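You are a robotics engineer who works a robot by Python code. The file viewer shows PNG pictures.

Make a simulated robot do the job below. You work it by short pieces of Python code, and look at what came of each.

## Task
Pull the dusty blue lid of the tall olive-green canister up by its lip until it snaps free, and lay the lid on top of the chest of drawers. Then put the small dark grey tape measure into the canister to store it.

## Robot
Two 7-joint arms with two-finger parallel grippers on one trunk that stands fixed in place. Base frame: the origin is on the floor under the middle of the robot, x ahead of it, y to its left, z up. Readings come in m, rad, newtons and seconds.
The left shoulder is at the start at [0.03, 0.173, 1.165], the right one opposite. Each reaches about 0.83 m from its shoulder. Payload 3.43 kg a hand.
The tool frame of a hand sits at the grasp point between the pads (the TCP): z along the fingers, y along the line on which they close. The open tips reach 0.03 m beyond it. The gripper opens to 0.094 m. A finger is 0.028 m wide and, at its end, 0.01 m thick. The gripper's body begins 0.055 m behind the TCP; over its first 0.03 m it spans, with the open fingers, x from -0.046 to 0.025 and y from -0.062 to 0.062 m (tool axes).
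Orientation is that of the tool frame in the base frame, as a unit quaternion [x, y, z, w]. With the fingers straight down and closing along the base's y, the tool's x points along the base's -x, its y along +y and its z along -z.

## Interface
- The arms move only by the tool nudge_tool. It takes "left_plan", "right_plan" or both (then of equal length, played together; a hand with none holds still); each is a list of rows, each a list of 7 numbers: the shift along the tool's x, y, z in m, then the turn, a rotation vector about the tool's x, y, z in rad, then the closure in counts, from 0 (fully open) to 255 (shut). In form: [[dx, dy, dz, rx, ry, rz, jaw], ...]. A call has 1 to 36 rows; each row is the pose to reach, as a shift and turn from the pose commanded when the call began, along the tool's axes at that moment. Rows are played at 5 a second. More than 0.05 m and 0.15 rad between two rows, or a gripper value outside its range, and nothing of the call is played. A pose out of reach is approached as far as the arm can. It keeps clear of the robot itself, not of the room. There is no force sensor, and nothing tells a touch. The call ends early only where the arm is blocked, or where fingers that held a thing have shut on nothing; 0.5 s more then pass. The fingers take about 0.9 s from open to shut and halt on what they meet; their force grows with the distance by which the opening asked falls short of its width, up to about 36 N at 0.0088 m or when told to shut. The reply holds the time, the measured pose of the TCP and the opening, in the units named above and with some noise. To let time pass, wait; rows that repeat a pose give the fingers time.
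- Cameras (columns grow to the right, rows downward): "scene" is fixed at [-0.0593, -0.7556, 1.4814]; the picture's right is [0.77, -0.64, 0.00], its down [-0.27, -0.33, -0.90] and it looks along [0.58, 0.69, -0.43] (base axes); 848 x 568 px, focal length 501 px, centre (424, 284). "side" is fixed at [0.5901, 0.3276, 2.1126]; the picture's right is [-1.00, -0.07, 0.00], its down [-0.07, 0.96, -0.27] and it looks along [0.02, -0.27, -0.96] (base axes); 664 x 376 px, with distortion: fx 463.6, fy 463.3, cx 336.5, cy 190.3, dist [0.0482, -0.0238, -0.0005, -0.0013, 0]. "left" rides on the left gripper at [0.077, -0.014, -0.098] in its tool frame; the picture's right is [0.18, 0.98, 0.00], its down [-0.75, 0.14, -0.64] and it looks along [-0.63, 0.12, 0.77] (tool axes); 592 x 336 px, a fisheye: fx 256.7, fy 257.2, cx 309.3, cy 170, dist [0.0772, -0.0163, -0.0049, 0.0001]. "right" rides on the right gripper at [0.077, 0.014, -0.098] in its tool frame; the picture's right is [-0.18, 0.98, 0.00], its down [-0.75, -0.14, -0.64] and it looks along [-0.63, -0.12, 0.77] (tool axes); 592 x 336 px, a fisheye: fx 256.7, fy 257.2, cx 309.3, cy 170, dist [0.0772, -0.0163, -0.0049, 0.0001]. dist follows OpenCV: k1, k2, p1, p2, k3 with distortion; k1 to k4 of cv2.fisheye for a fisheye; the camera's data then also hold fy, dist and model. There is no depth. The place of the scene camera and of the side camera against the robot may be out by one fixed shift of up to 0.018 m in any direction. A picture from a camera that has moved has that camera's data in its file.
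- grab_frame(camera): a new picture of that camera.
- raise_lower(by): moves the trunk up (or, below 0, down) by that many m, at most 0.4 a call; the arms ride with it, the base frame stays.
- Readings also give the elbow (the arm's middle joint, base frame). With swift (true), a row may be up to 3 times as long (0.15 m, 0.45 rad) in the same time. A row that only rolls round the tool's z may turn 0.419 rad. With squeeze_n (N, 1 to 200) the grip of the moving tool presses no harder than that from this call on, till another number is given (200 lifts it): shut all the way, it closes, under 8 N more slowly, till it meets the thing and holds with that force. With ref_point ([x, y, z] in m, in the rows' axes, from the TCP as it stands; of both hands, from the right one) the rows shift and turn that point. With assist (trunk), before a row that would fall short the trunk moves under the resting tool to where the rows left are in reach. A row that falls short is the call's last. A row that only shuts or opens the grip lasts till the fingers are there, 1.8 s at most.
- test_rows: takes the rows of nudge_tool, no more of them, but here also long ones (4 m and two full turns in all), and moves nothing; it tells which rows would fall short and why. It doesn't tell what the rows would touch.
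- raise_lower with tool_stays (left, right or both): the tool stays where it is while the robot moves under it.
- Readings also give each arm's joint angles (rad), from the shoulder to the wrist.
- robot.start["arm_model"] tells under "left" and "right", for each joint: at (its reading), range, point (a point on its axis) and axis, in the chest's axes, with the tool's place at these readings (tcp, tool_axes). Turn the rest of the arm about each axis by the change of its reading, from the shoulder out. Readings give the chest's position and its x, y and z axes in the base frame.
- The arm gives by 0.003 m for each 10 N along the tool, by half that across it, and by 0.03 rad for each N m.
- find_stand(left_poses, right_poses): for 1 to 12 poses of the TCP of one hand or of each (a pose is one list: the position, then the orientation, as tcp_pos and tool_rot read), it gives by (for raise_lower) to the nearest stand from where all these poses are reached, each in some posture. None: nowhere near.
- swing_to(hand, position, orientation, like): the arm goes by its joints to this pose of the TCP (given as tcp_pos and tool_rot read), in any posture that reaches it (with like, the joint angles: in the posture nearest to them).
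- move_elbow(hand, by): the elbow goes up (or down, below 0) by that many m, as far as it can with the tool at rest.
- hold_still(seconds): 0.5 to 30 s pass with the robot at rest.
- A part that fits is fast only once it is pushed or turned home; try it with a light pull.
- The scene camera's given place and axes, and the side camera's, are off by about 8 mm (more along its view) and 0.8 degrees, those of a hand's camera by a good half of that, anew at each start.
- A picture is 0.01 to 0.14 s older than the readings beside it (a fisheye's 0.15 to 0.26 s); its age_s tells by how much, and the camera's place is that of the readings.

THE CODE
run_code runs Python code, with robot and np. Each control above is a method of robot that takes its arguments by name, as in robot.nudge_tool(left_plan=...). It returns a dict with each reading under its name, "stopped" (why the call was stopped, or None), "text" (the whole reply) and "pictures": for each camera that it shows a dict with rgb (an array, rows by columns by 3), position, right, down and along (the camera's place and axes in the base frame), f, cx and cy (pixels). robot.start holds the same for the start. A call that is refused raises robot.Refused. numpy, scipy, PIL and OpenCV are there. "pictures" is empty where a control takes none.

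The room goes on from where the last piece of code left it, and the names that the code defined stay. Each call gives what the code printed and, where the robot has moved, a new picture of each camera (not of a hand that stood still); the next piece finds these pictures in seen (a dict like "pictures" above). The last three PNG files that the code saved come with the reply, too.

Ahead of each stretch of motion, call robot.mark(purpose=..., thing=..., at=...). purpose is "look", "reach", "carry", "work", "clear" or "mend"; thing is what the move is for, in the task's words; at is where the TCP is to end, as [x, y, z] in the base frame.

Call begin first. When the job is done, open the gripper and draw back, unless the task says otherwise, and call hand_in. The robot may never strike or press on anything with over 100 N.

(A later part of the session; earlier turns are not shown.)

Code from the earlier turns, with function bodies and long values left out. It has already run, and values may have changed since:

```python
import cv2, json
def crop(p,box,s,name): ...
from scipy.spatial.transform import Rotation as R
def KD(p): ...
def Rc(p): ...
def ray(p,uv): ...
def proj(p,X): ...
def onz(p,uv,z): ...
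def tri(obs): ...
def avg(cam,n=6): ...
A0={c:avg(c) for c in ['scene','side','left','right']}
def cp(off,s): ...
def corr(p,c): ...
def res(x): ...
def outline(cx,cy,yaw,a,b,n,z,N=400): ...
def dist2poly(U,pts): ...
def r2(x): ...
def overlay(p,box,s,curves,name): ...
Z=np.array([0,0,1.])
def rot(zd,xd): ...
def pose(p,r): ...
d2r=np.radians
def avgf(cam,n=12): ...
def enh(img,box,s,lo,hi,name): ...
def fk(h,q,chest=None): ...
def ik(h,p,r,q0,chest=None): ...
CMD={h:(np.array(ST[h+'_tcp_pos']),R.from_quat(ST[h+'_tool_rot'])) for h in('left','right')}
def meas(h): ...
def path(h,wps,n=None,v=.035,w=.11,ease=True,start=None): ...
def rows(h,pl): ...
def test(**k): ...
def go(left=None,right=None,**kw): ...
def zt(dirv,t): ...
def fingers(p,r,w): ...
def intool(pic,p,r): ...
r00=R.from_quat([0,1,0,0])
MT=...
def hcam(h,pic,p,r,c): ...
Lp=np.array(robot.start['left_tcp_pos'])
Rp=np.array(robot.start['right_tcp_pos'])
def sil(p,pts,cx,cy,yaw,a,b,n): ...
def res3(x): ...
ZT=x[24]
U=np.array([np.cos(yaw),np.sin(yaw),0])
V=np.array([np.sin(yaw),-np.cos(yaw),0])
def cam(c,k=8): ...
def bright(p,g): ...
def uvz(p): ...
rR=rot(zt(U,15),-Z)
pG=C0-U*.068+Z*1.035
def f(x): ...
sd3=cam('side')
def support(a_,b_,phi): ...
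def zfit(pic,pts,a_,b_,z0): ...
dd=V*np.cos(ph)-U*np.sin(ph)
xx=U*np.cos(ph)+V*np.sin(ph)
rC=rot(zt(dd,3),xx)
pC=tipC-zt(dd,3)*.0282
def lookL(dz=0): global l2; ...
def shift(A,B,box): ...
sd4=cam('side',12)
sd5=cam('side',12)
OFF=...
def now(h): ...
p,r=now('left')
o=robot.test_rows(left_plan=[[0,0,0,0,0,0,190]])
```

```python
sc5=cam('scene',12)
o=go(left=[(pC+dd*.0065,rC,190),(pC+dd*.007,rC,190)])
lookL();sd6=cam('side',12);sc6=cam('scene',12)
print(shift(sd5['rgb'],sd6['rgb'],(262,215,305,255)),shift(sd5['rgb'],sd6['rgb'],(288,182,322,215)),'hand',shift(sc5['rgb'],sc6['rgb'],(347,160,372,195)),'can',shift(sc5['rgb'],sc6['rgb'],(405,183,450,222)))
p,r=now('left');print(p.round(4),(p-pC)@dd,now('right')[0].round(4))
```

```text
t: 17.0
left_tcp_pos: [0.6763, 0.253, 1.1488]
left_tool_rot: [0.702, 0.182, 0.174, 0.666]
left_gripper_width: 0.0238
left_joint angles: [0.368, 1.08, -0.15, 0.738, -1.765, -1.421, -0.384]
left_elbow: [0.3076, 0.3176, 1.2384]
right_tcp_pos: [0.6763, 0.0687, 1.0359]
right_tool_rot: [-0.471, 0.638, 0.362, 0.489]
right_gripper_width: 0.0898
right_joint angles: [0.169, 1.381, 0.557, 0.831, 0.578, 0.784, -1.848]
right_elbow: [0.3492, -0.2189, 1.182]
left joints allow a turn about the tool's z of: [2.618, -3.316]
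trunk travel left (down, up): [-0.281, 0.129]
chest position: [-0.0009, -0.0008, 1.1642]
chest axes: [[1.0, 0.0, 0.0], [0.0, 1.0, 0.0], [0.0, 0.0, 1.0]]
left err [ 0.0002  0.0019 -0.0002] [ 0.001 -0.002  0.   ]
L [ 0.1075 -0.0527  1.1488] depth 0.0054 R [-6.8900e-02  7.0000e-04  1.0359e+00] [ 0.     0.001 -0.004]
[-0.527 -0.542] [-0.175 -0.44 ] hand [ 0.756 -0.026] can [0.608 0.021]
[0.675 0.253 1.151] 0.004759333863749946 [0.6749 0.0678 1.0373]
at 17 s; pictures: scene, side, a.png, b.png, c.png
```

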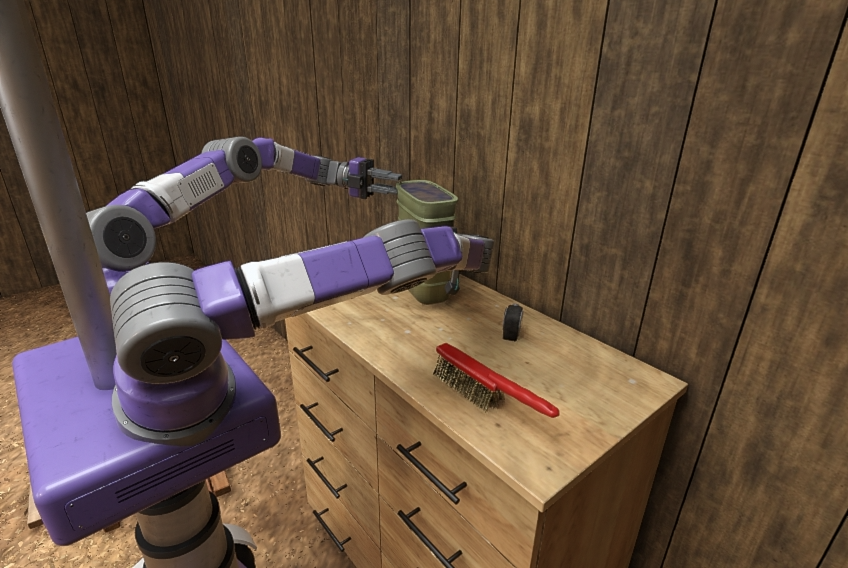

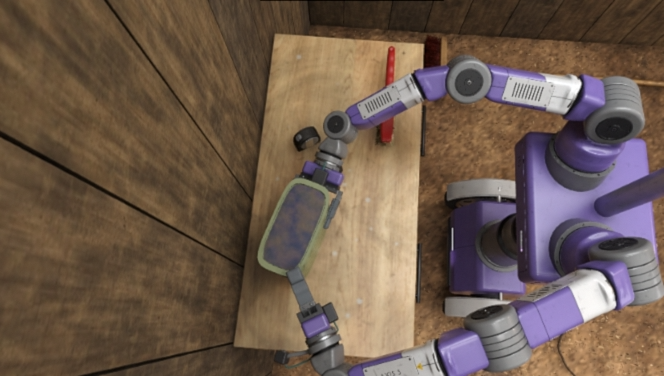

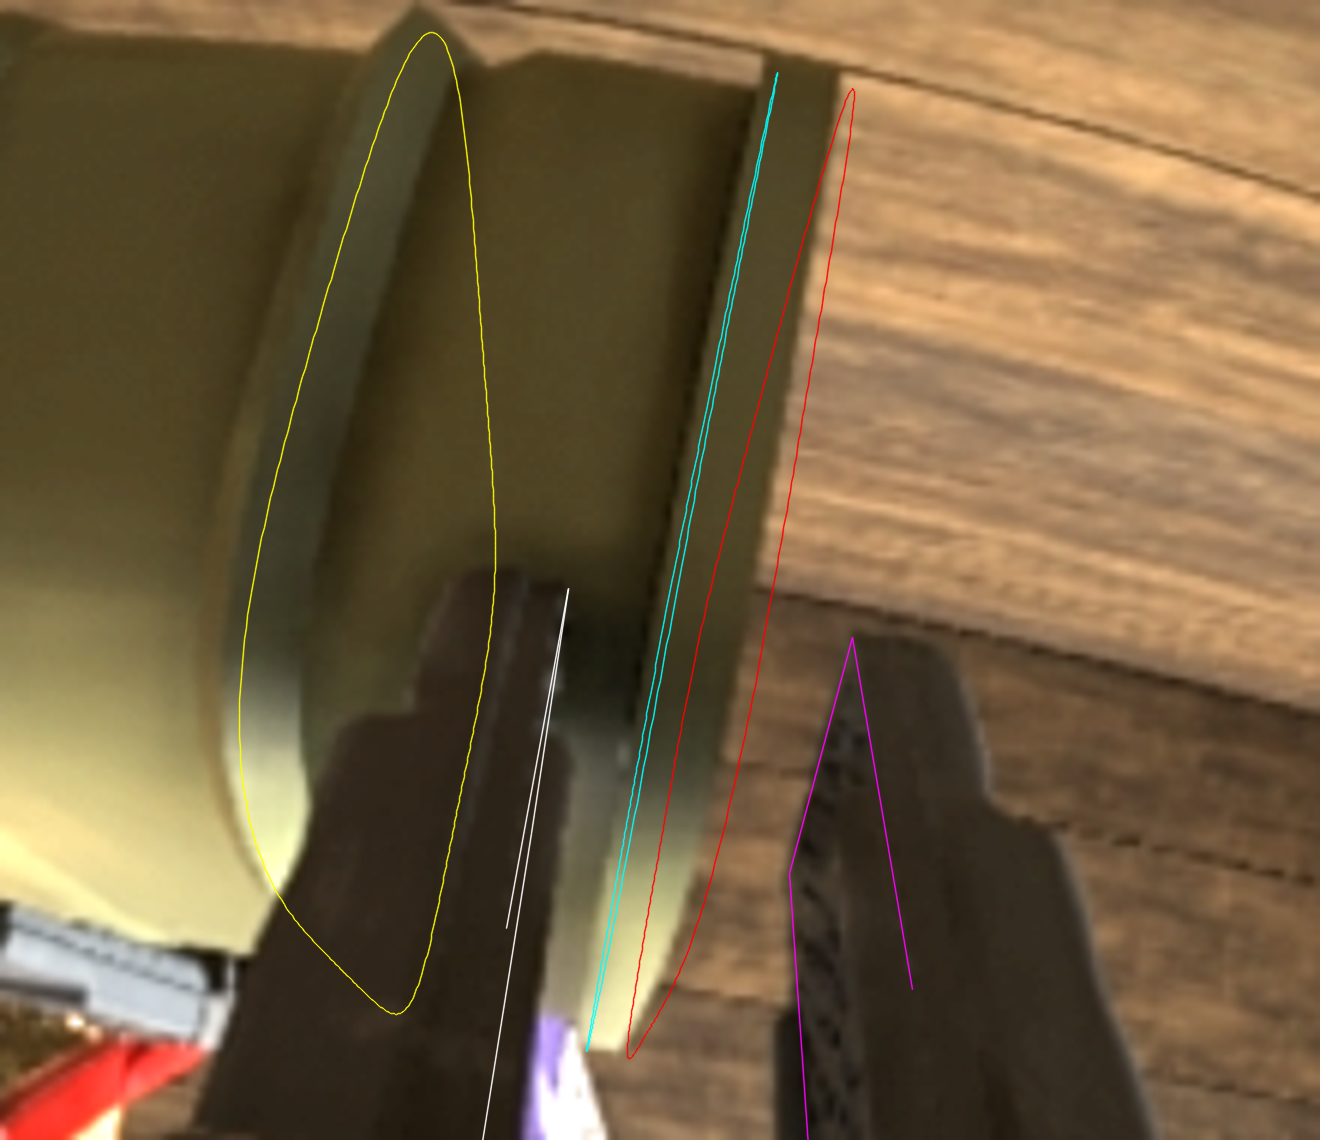

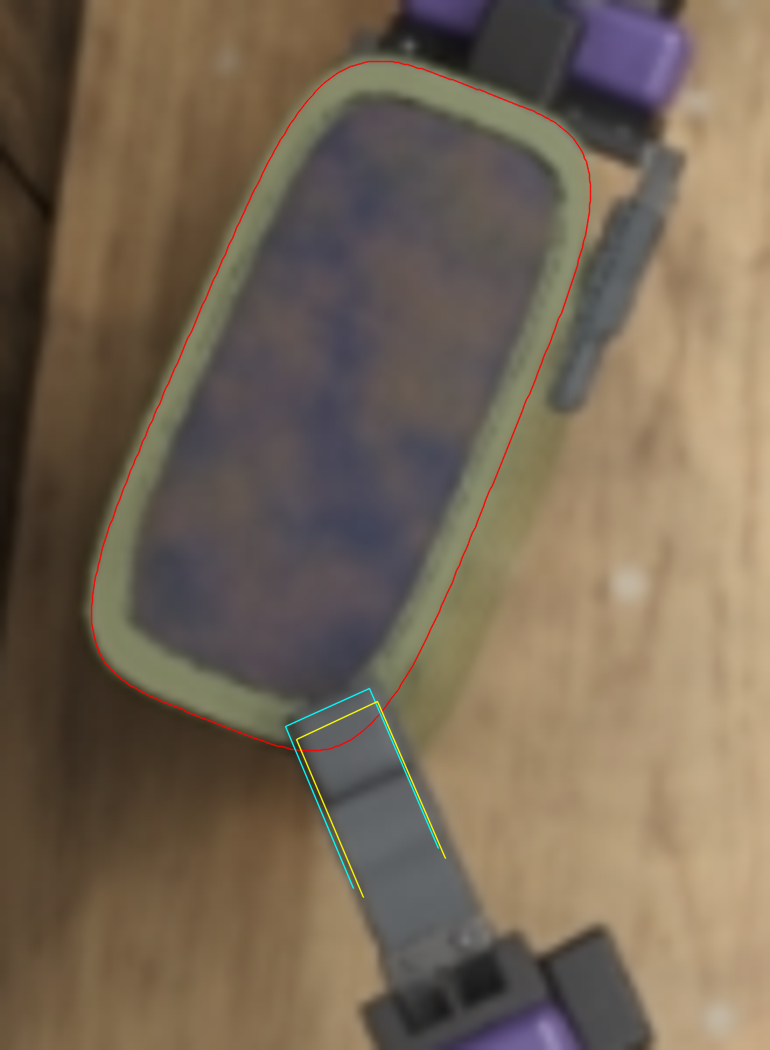

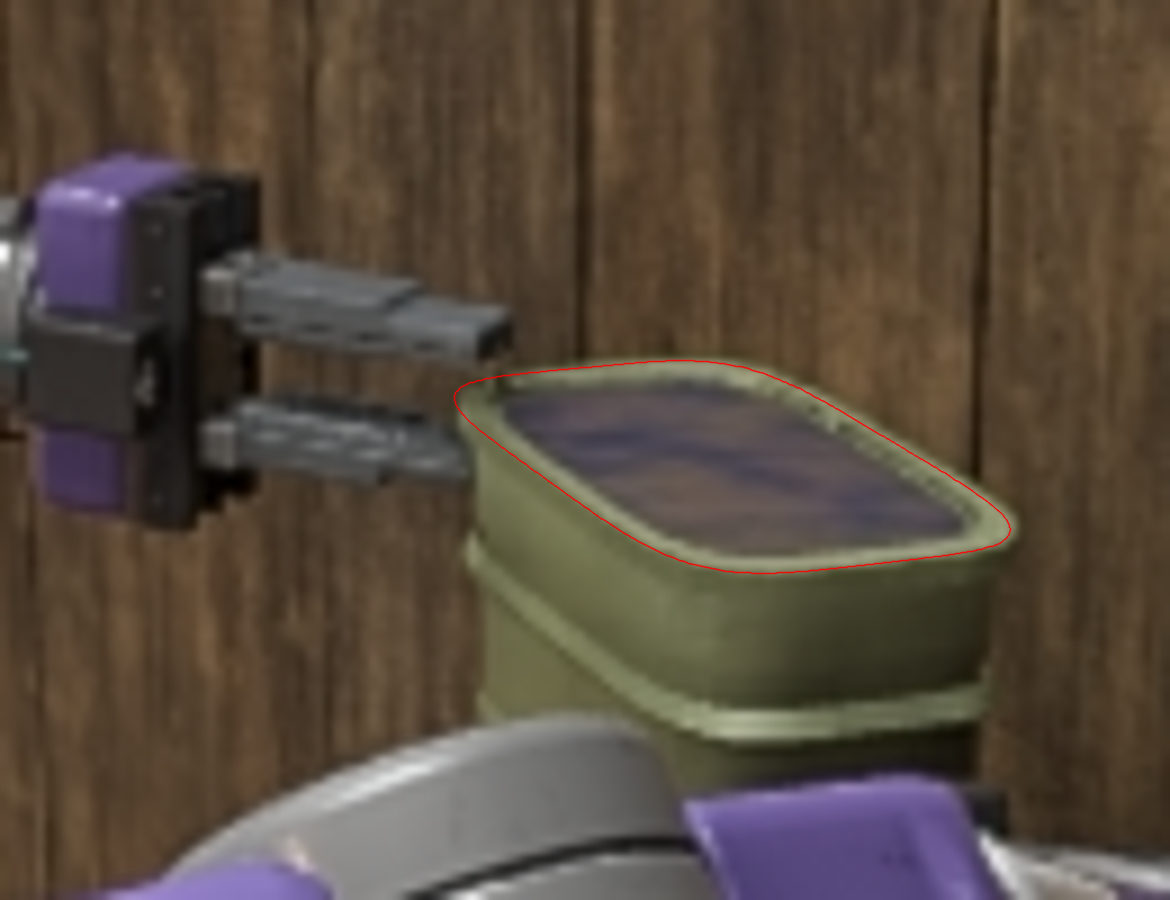

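```python
pH=pC+dd*.007
o=go(left=[(pH,rC,255)])
lookL()
```

```text
t: 17.8
left_tcp_pos: [0.675, 0.2524, 1.1497]
left_tool_rot: [0.7, 0.183, 0.175, 0.667]
left_gripper_width: 0.0068
left_joint angles: [0.367, 1.077, -0.148, 0.747, -1.761, -1.417, -0.389]
left_elbow: [0.3076, 0.3198, 1.2398]
right_tcp_pos: [0.6764, 0.0686, 1.0361]
right_tool_rot: [-0.469, 0.64, 0.362, 0.49]
right_gripper_width: 0.0898
right_joint angles: [0.169, 1.382, 0.559, 0.829, 0.579, 0.784, -1.847]
right_elbow: [0.3506, -0.2164, 1.1829]
left joints allow a turn about the tool's z of: [2.618, -3.316]
trunk travel left (down, up): [-0.281, 0.129]
chest position: [-0.0009, -0.0008, 1.1642]
chest axes: [[1.0, 0.0, 0.0], [0.0, 1.0, 0.0], [0.0, 0.0, 1.0]]
left err [-0.0011  0.0013  0.0007] [-0.003 -0.003  0.003]
L [ 0.1065 -0.0538  1.1497] depth 0.0053 R [-6.9000e-02  8.0000e-04  1.0361e+00] [ 0.002  0.003 -0.009]
at 18 s; pictures: scene, left, side, a.png, b.png, c.png
```

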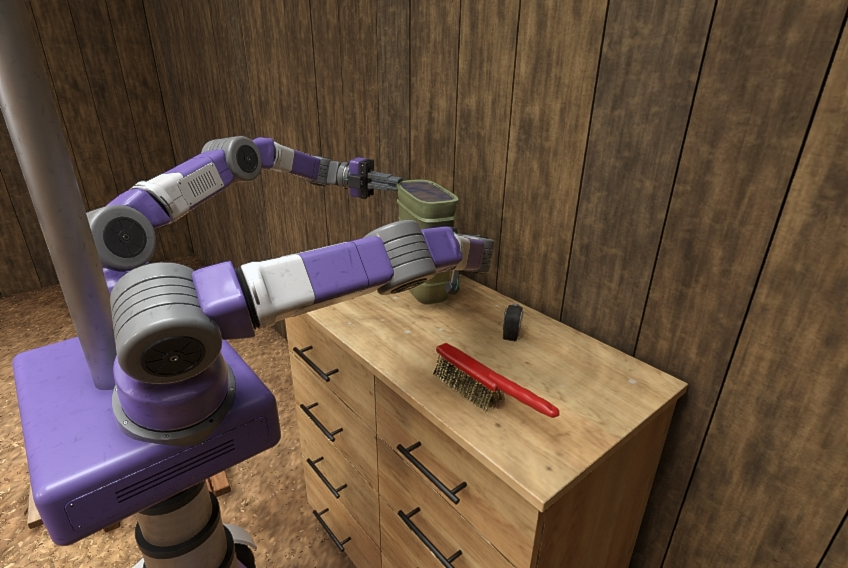

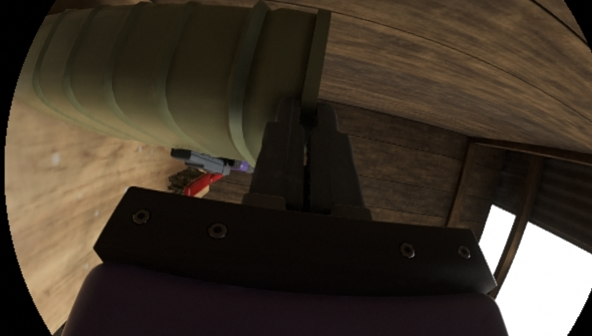

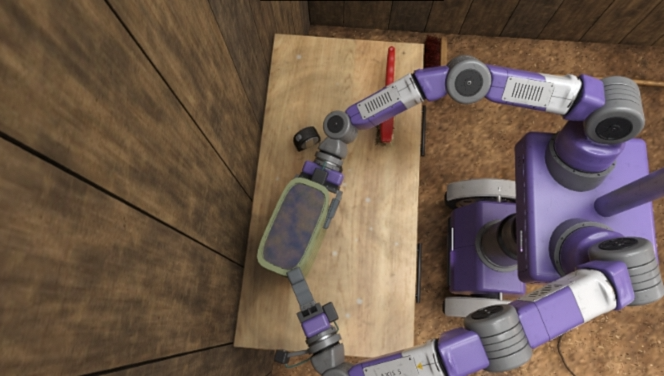

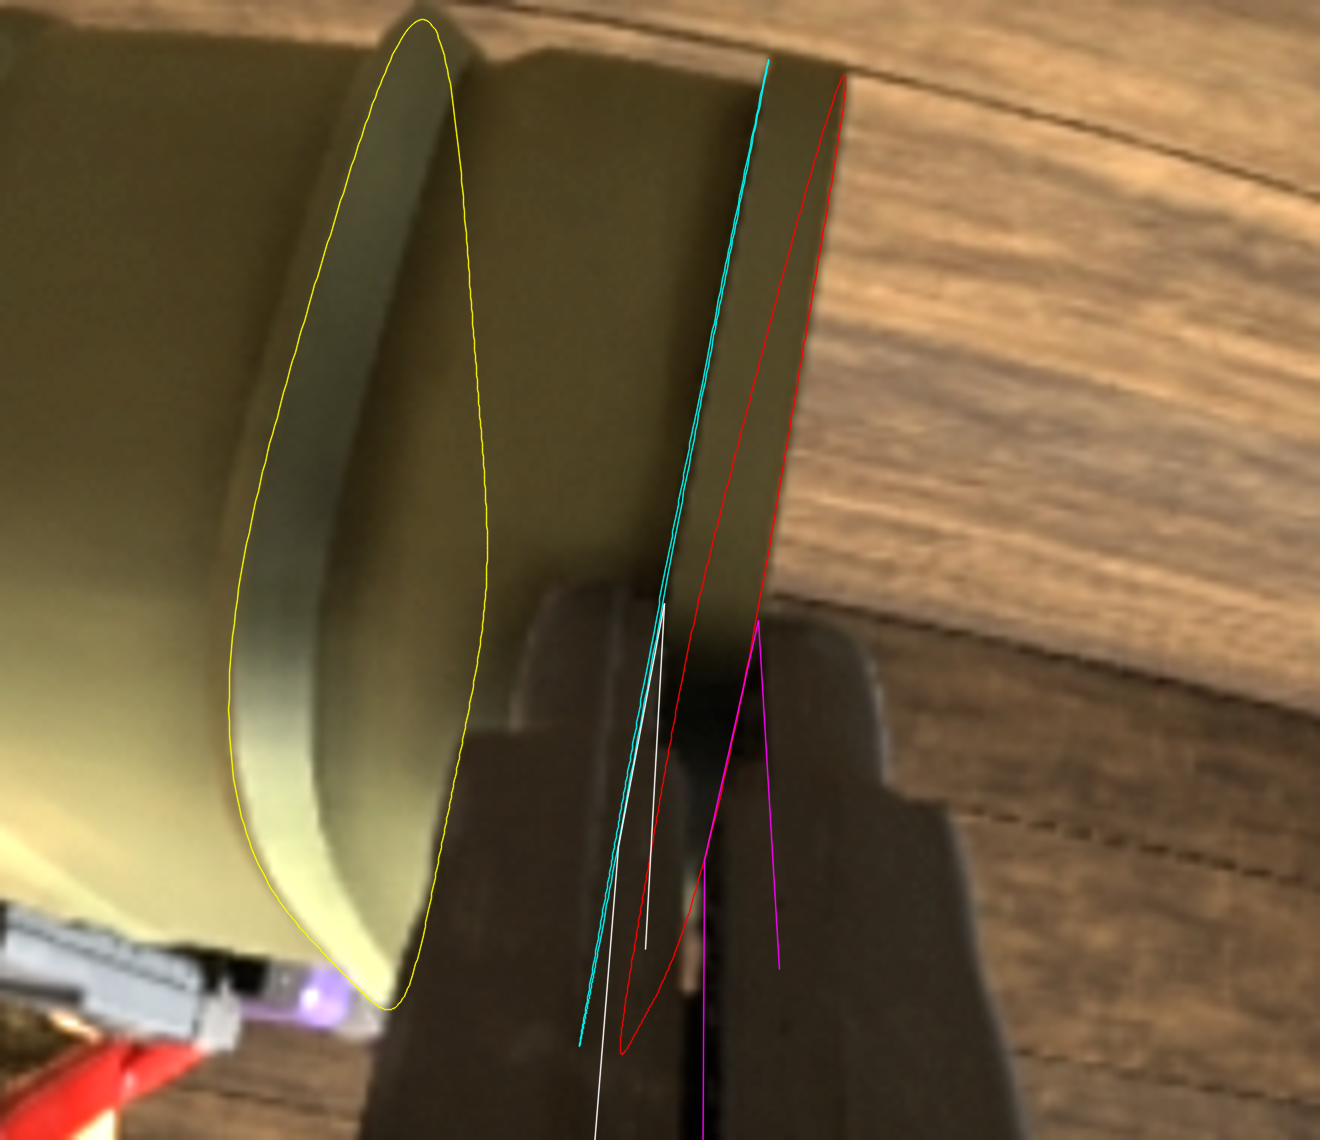

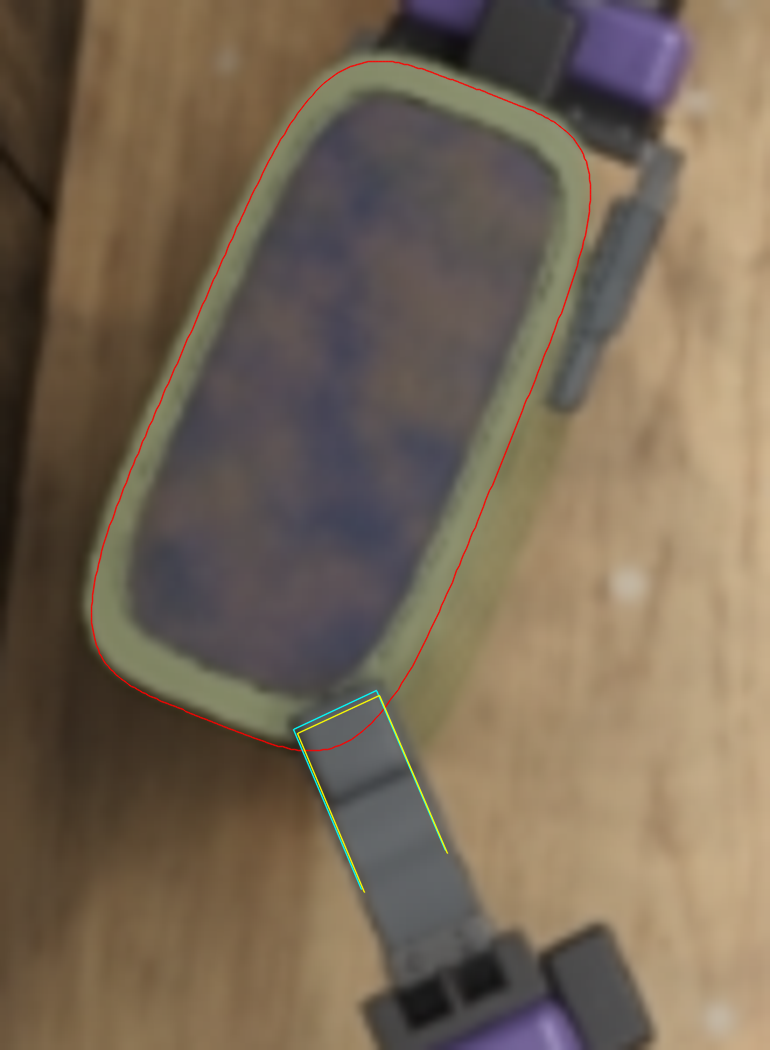

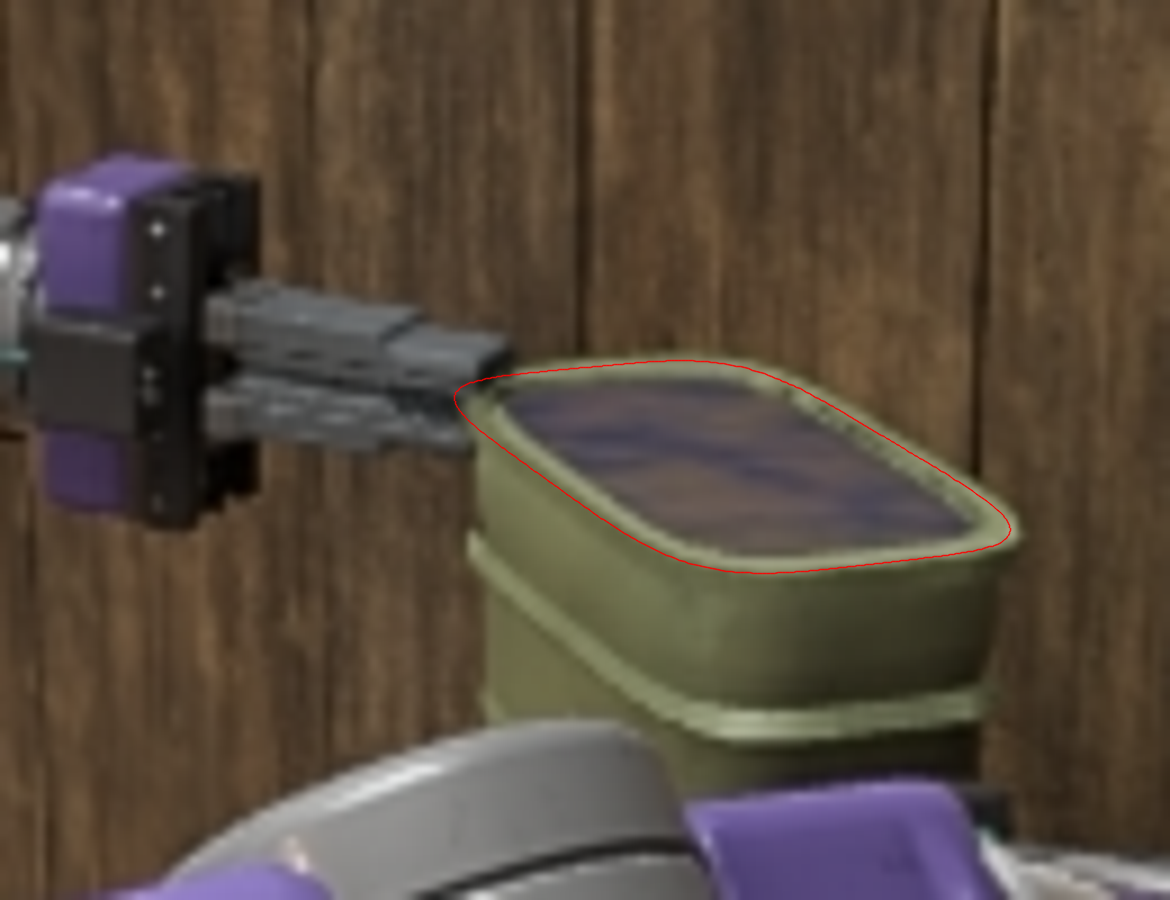

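```python
robot.mark(purpose='work',thing='dusty blue lid',at=[float(a) for a in pH+Z*.05])
o=go(left=path('left',[(pH+Z*.016,rC,255)],n=6,ease=False))
lookL(.016)
```

```text
t: 19.3
left_tcp_pos: [0.6758, 0.2504, 1.1605]
left_tool_rot: [0.707, 0.179, 0.177, 0.661]
left_gripper_width: 0.0069
left_joint angles: [0.353, 1.056, -0.157, 0.747, -1.773, -1.414, -0.375]
left_elbow: [0.3071, 0.3185, 1.2481]
right_tcp_pos: [0.6766, 0.0734, 1.0391]
right_tool_rot: [-0.464, 0.642, 0.368, 0.487]
right_gripper_width: 0.0898
right_joint angles: [0.162, 1.381, 0.557, 0.829, 0.585, 0.784, -1.829]
right_elbow: [0.3491, -0.2136, 1.1825]
left joints allow a turn about the tool's z of: [2.618, -3.316]
trunk travel left (down, up): [-0.281, 0.129]
chest position: [-0.0007, -0.0008, 1.1642]
chest axes: [[1.0, 0.0, -0.0002], [0.0, 1.0, 0.0], [0.0002, 0.0, 1.0]]
left err [-0.0003 -0.0007 -0.0045] [ 0.017 -0.006 -0.   ]
L [ 0.1049 -0.0524  1.1605] depth 0.0074 R [-6.4300e-02 -4.0000e-04  1.0391e+00] [ 0.01   0.018 -0.009]
at 19 s; pictures: scene, right, left, side, a.png, b.png, c.png
```

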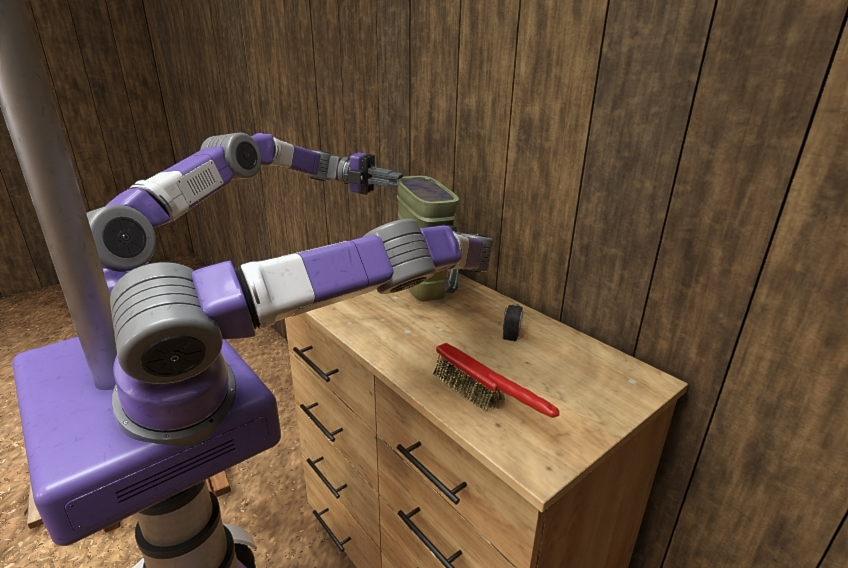

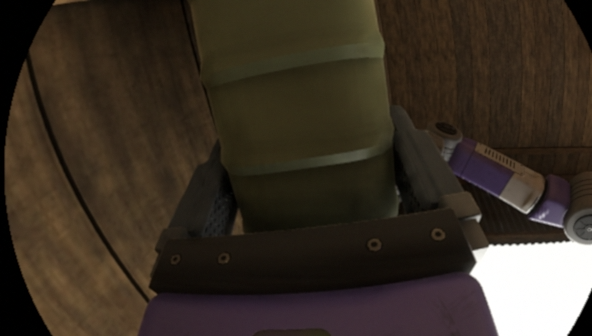

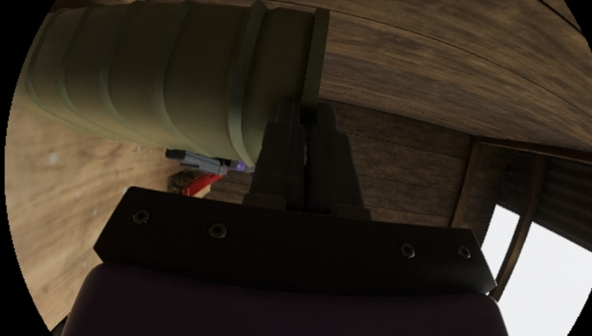

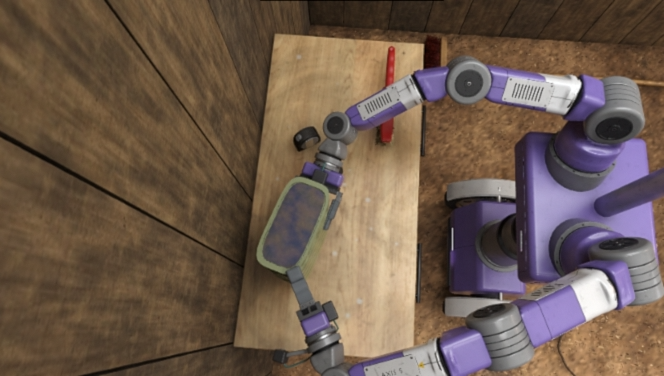

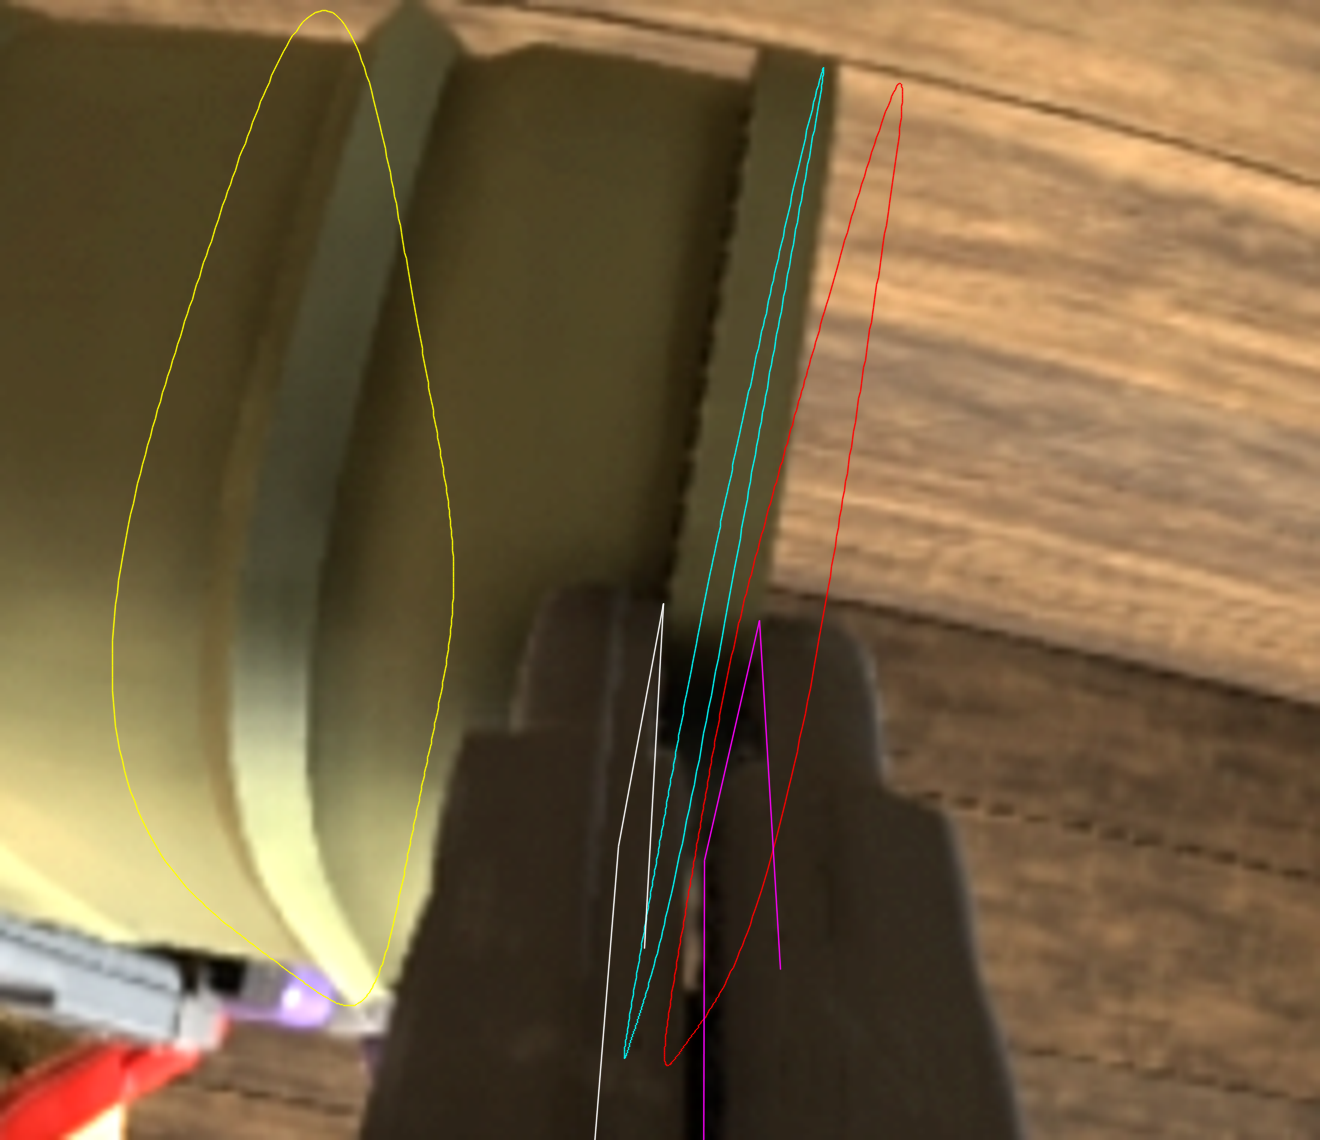

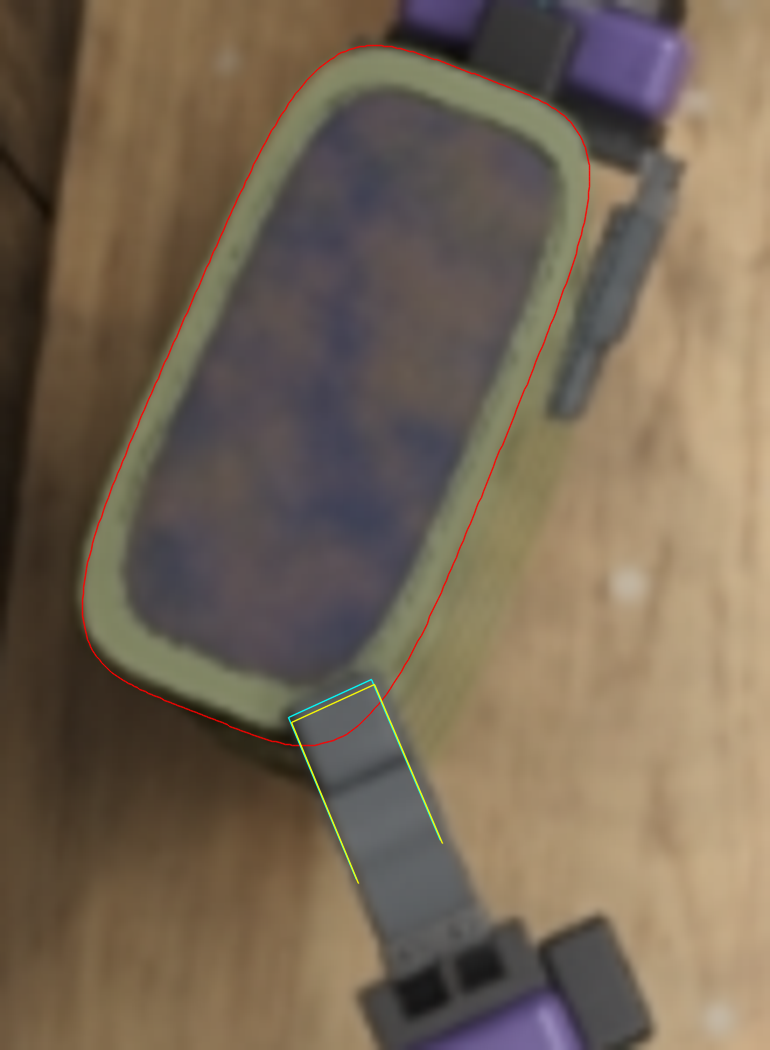

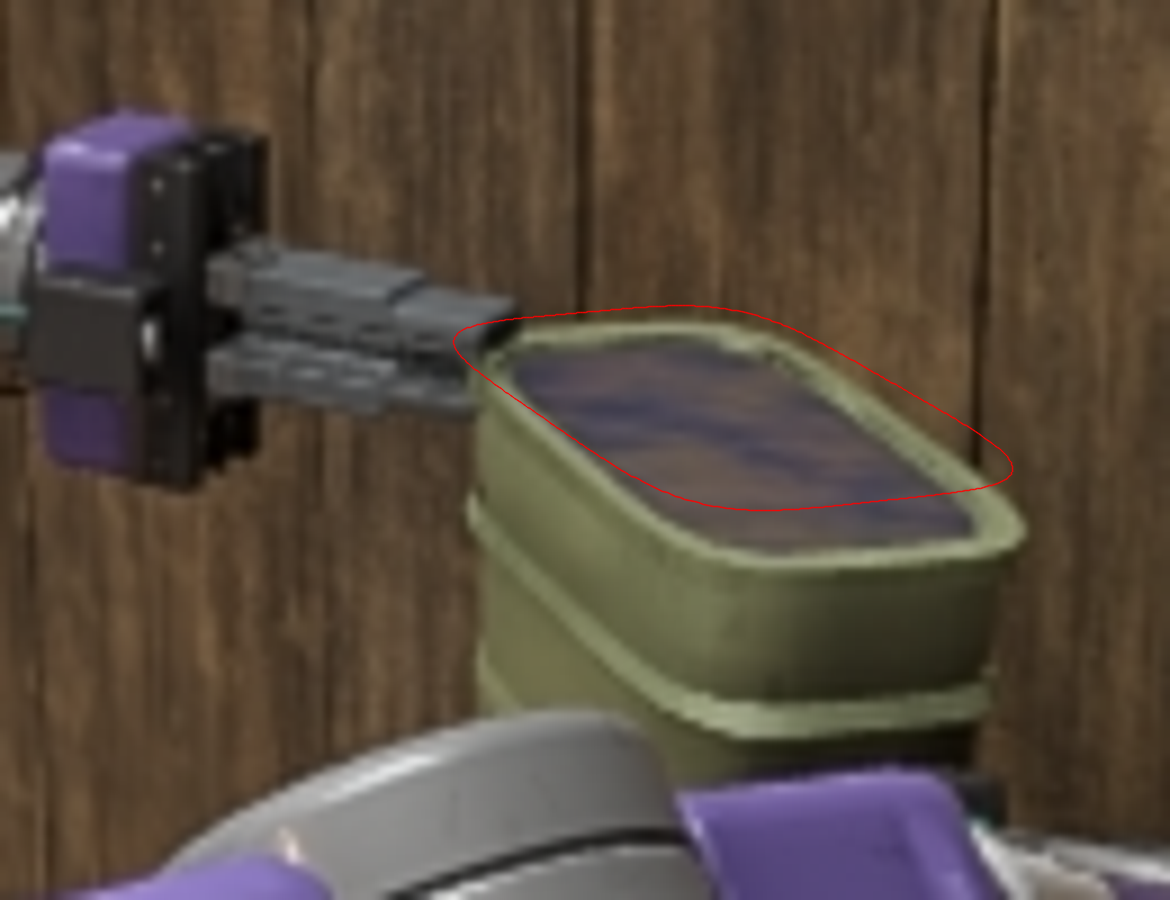

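```python
print(now('left')[0].round(4),now('right')[0].round(4))
o=go(left=path('left',[(pH+Z*.017-dd*.002,rC,255)],n=5,ease=False),right=path('right',[(pG-Z*.003-U*.006,rR,60)],n=5,ease=False))
lookL(.016)
```

```text
[0.6753 0.2507 1.1617] [0.675  0.0711 1.04  ]
t: 20.6
left_tcp_pos: [0.6744, 0.2531, 1.1655]
left_tool_rot: [0.702, 0.182, 0.175, 0.666]
left_gripper_width: 0.0069
left_joint angles: [0.358, 1.052, -0.154, 0.742, -1.766, -1.421, -0.358]
left_elbow: [0.3077, 0.3203, 1.2506]
right_tcp_pos: [0.674, 0.0651, 1.0358]
right_tool_rot: [-0.474, 0.634, 0.365, 0.491]
right_gripper_width: 0.0898
right_joint angles: [0.182, 1.375, 0.564, 0.846, 0.578, 0.792, -1.862]
right_elbow: [0.3491, -0.2227, 1.181]
left joints allow a turn about the tool's z of: [2.618, -3.316]
right joints allow a turn about the tool's z of: [5.061, -1.571]
trunk travel left (down, up): [-0.281, 0.129]
chest position: [-0.0013, -0.0006, 1.1642]
chest axes: [[1.0, 0.0, 0.0003], [0.0, 1.0, -0.0001], [-0.0003, 0.0001, 1.0]]
left err [-0.0007  0.0003 -0.0005] [ 0.001 -0.003  0.002]
right err [-0.0002  0.0011  0.0038] [ 0.006 -0.005  0.005]
L [ 0.107  -0.0546  1.1655] depth 0.0044 R [-7.3000e-02 -5.0000e-04  1.0358e+00] [ 0.006 -0.005  0.005]
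at 21 s; pictures: scene, right, left, side, a.png, b.png, c.png
```

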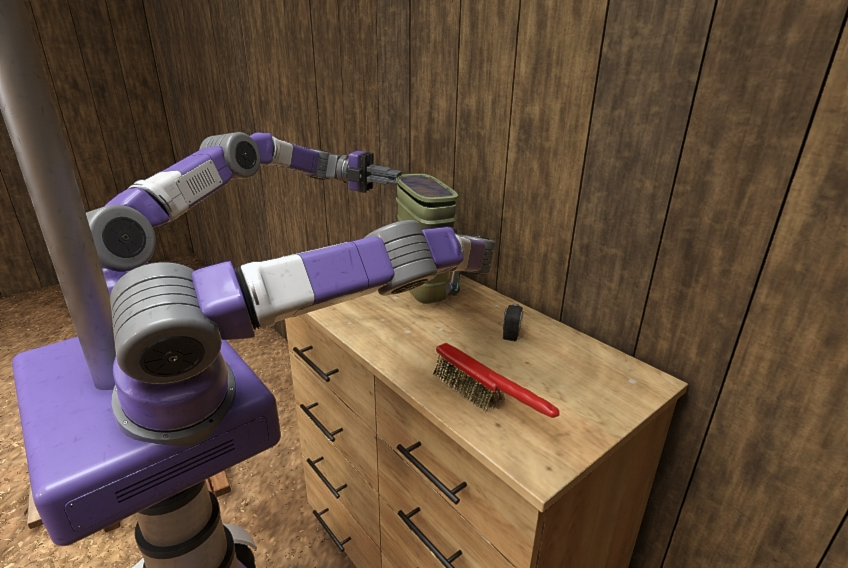

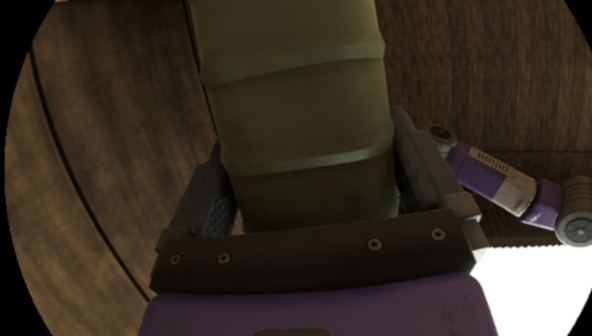

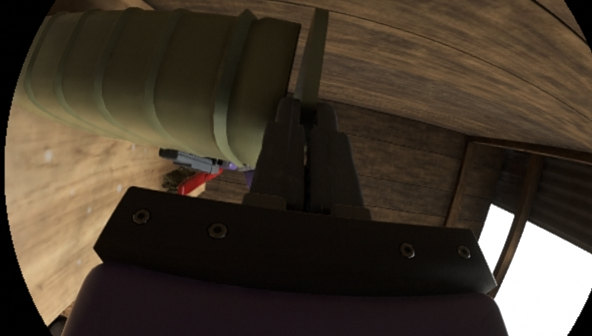

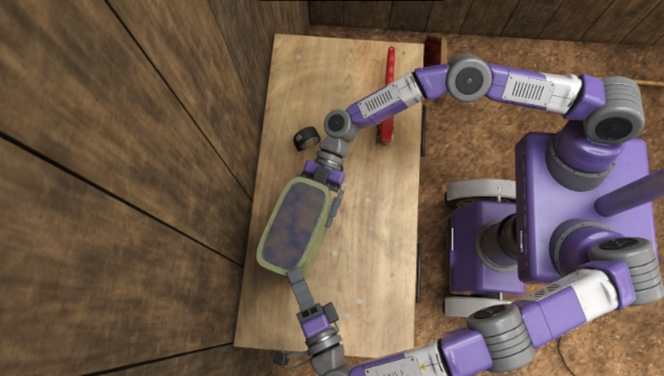

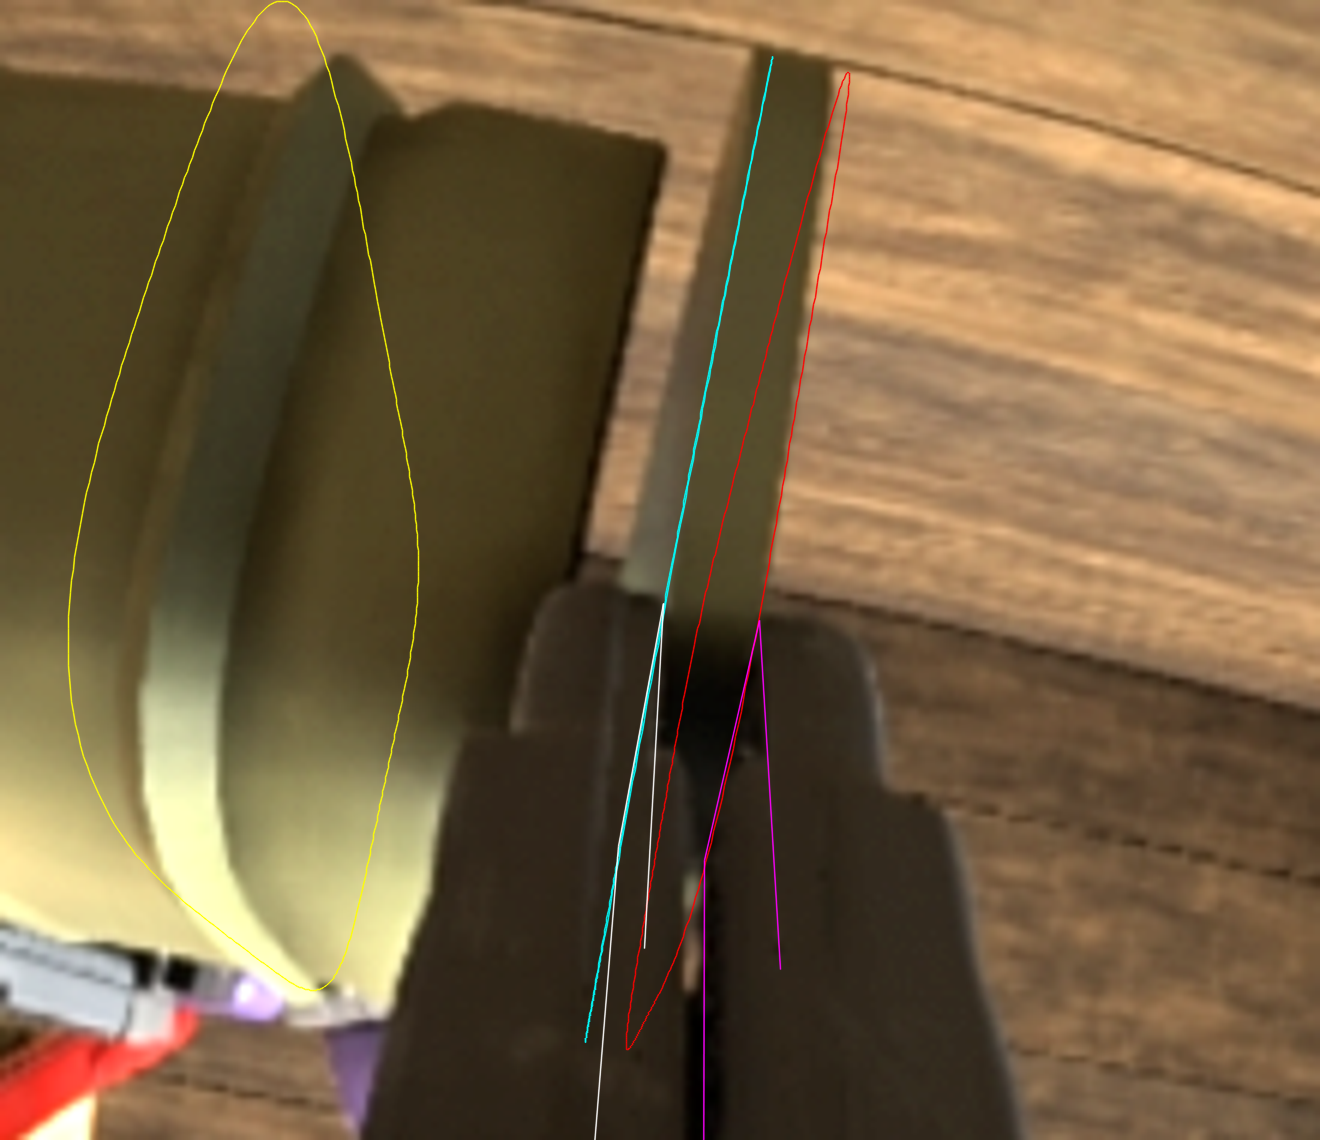

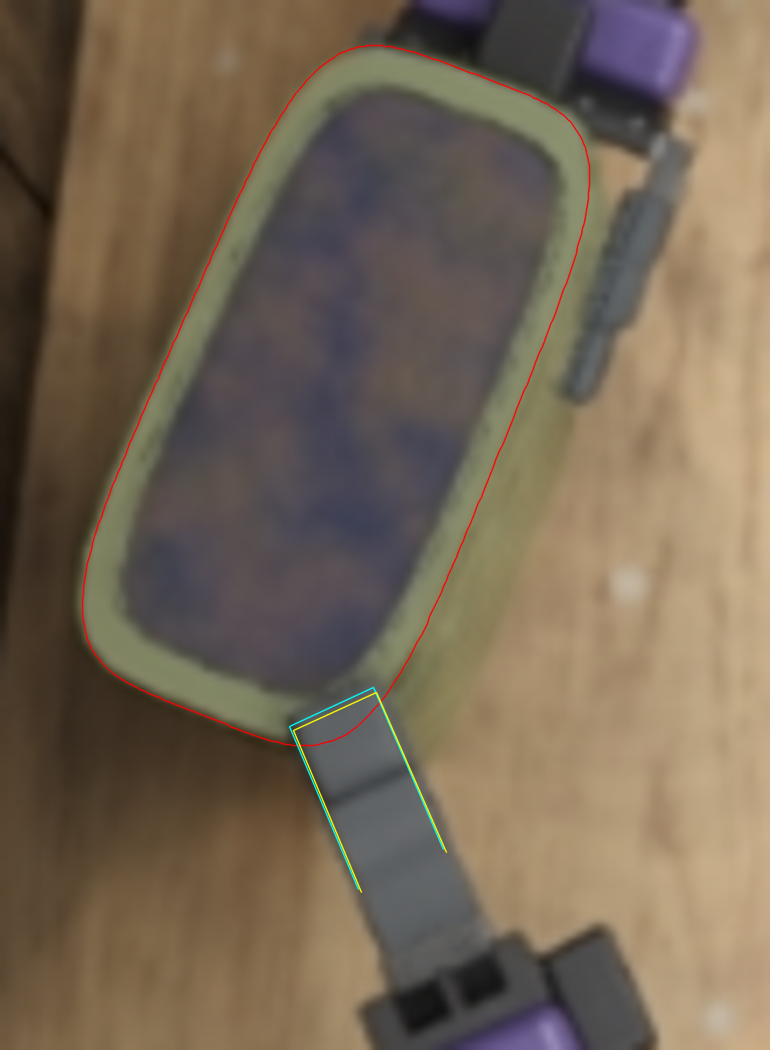

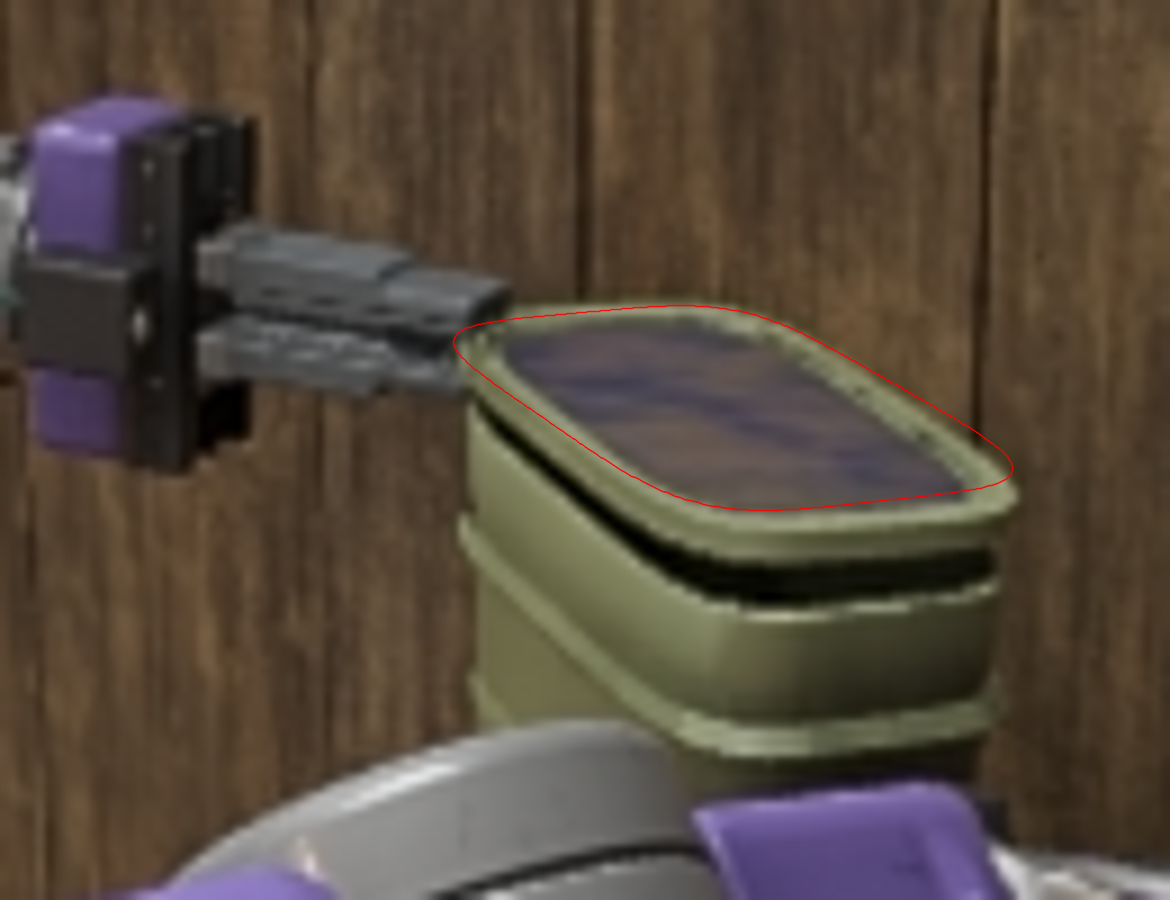

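```python
ya=d2r(-44);d2=np.array([np.cos(ya),np.sin(ya),0]);x2=np.cross(Z,d2)
tipP=np.array([.462,.29,0]);r15=rot(zt(d2,15),x2)
pA=tipP+Z*(ZT+.085)-zt(d2,15)*.03
p0=CMD['left'][0];rm=rot(zt((dd+d2)/np.linalg.norm(dd+d2),3),xx+x2)
pl=path('left',[(p0+Z*.02-V*.03,rC,255),(np.array([.51,.305,1.15]),rm,255),(pA,r15,255)],n=18)
for p,r,j in pl[:11]:
    c=p+r.apply([-.038,0,.117]);print(uvz(c),end=' ')
plr=[(pG-U*.004+Z*.0005*min(1,(i+1)/3)-Z*.003*max(0,1-(i+1)/3),rR,60) for i in range(18)]
t=robot.test_rows(left_plan=rows('left',pl+[(tipP+Z*(ZT+.04)-d2*.02,rot(zt(d2,38),x2),255)]))['text'];print(t)
if 'every row is in reach' in t:
    robot.mark(purpose='carry',thing='dusty blue lid',at=[float(a) for a in tipP+Z*(ZT+.04)-d2*.015])
    o=go(left=pl,right=plr)
    l3=cam('left');crop(l3,(150,0,450,230),4,'a.png');sd7=cam('side');crop(sd7,(310,190,440,350),7,'b.png');sc7=cam('scene');crop(sc7,(270,200,470,350),6,'c.png')
```

```text
[-0.0015 -0.0088  1.1714] [-0.0015 -0.0225  1.1794] [-5.0000e-04 -3.7000e-02  1.1794e+00] [ 0.0013 -0.0546  1.1775] [ 0.0037 -0.0753  1.1739] [ 0.0063 -0.0981  1.1684] [ 0.0086 -0.1209  1.1611] [ 0.0101 -0.141   1.1524] [ 0.0101 -0.1553  1.1425] [ 0.0089 -0.1668  1.1265] [ 0.0079 -0.1776  1.1065] every row is in reach
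t: 24.7
left_tcp_pos: [0.4423, 0.3095, 0.974]
left_tool_rot: [0.73, 0.311, 0.237, 0.56]
left_gripper_width: 0.0069
left_joint angles: [0.62, 0.757, -0.284, 1.943, -1.644, -1.269, -1.353]
left_elbow: [0.2246, 0.3894, 1.3113]
right_tcp_pos: [0.6744, 0.0662, 1.0361]
right_tool_rot: [-0.474, 0.637, 0.363, 0.488]
right_gripper_width: 0.0898
right_joint angles: [0.176, 1.372, 0.559, 0.845, 0.576, 0.787, -1.854]
right_elbow: [0.3492, -0.2224, 1.1866]
left joints allow a turn about the tool's z of: [1.571, -4.363]
right joints allow a turn about the tool's z of: [5.061, -1.571]
trunk travel left (down, up): [-0.281, 0.129]
chest position: [-0.0012, -0.0006, 1.1642]
chest axes: [[1.0, 0.0, 0.0003], [0.0, 1.0, -0.0001], [-0.0003, 0.0001, 1.0]]
left err [ 0.0011 -0.0006  0.0001] [-0.001  0.002  0.001]
right err [-0.0003  0.0003  0.0006] [-0.002  0.     0.002]
at 25 s; pictures: scene, left, side, a.png, b.png, c.png
```

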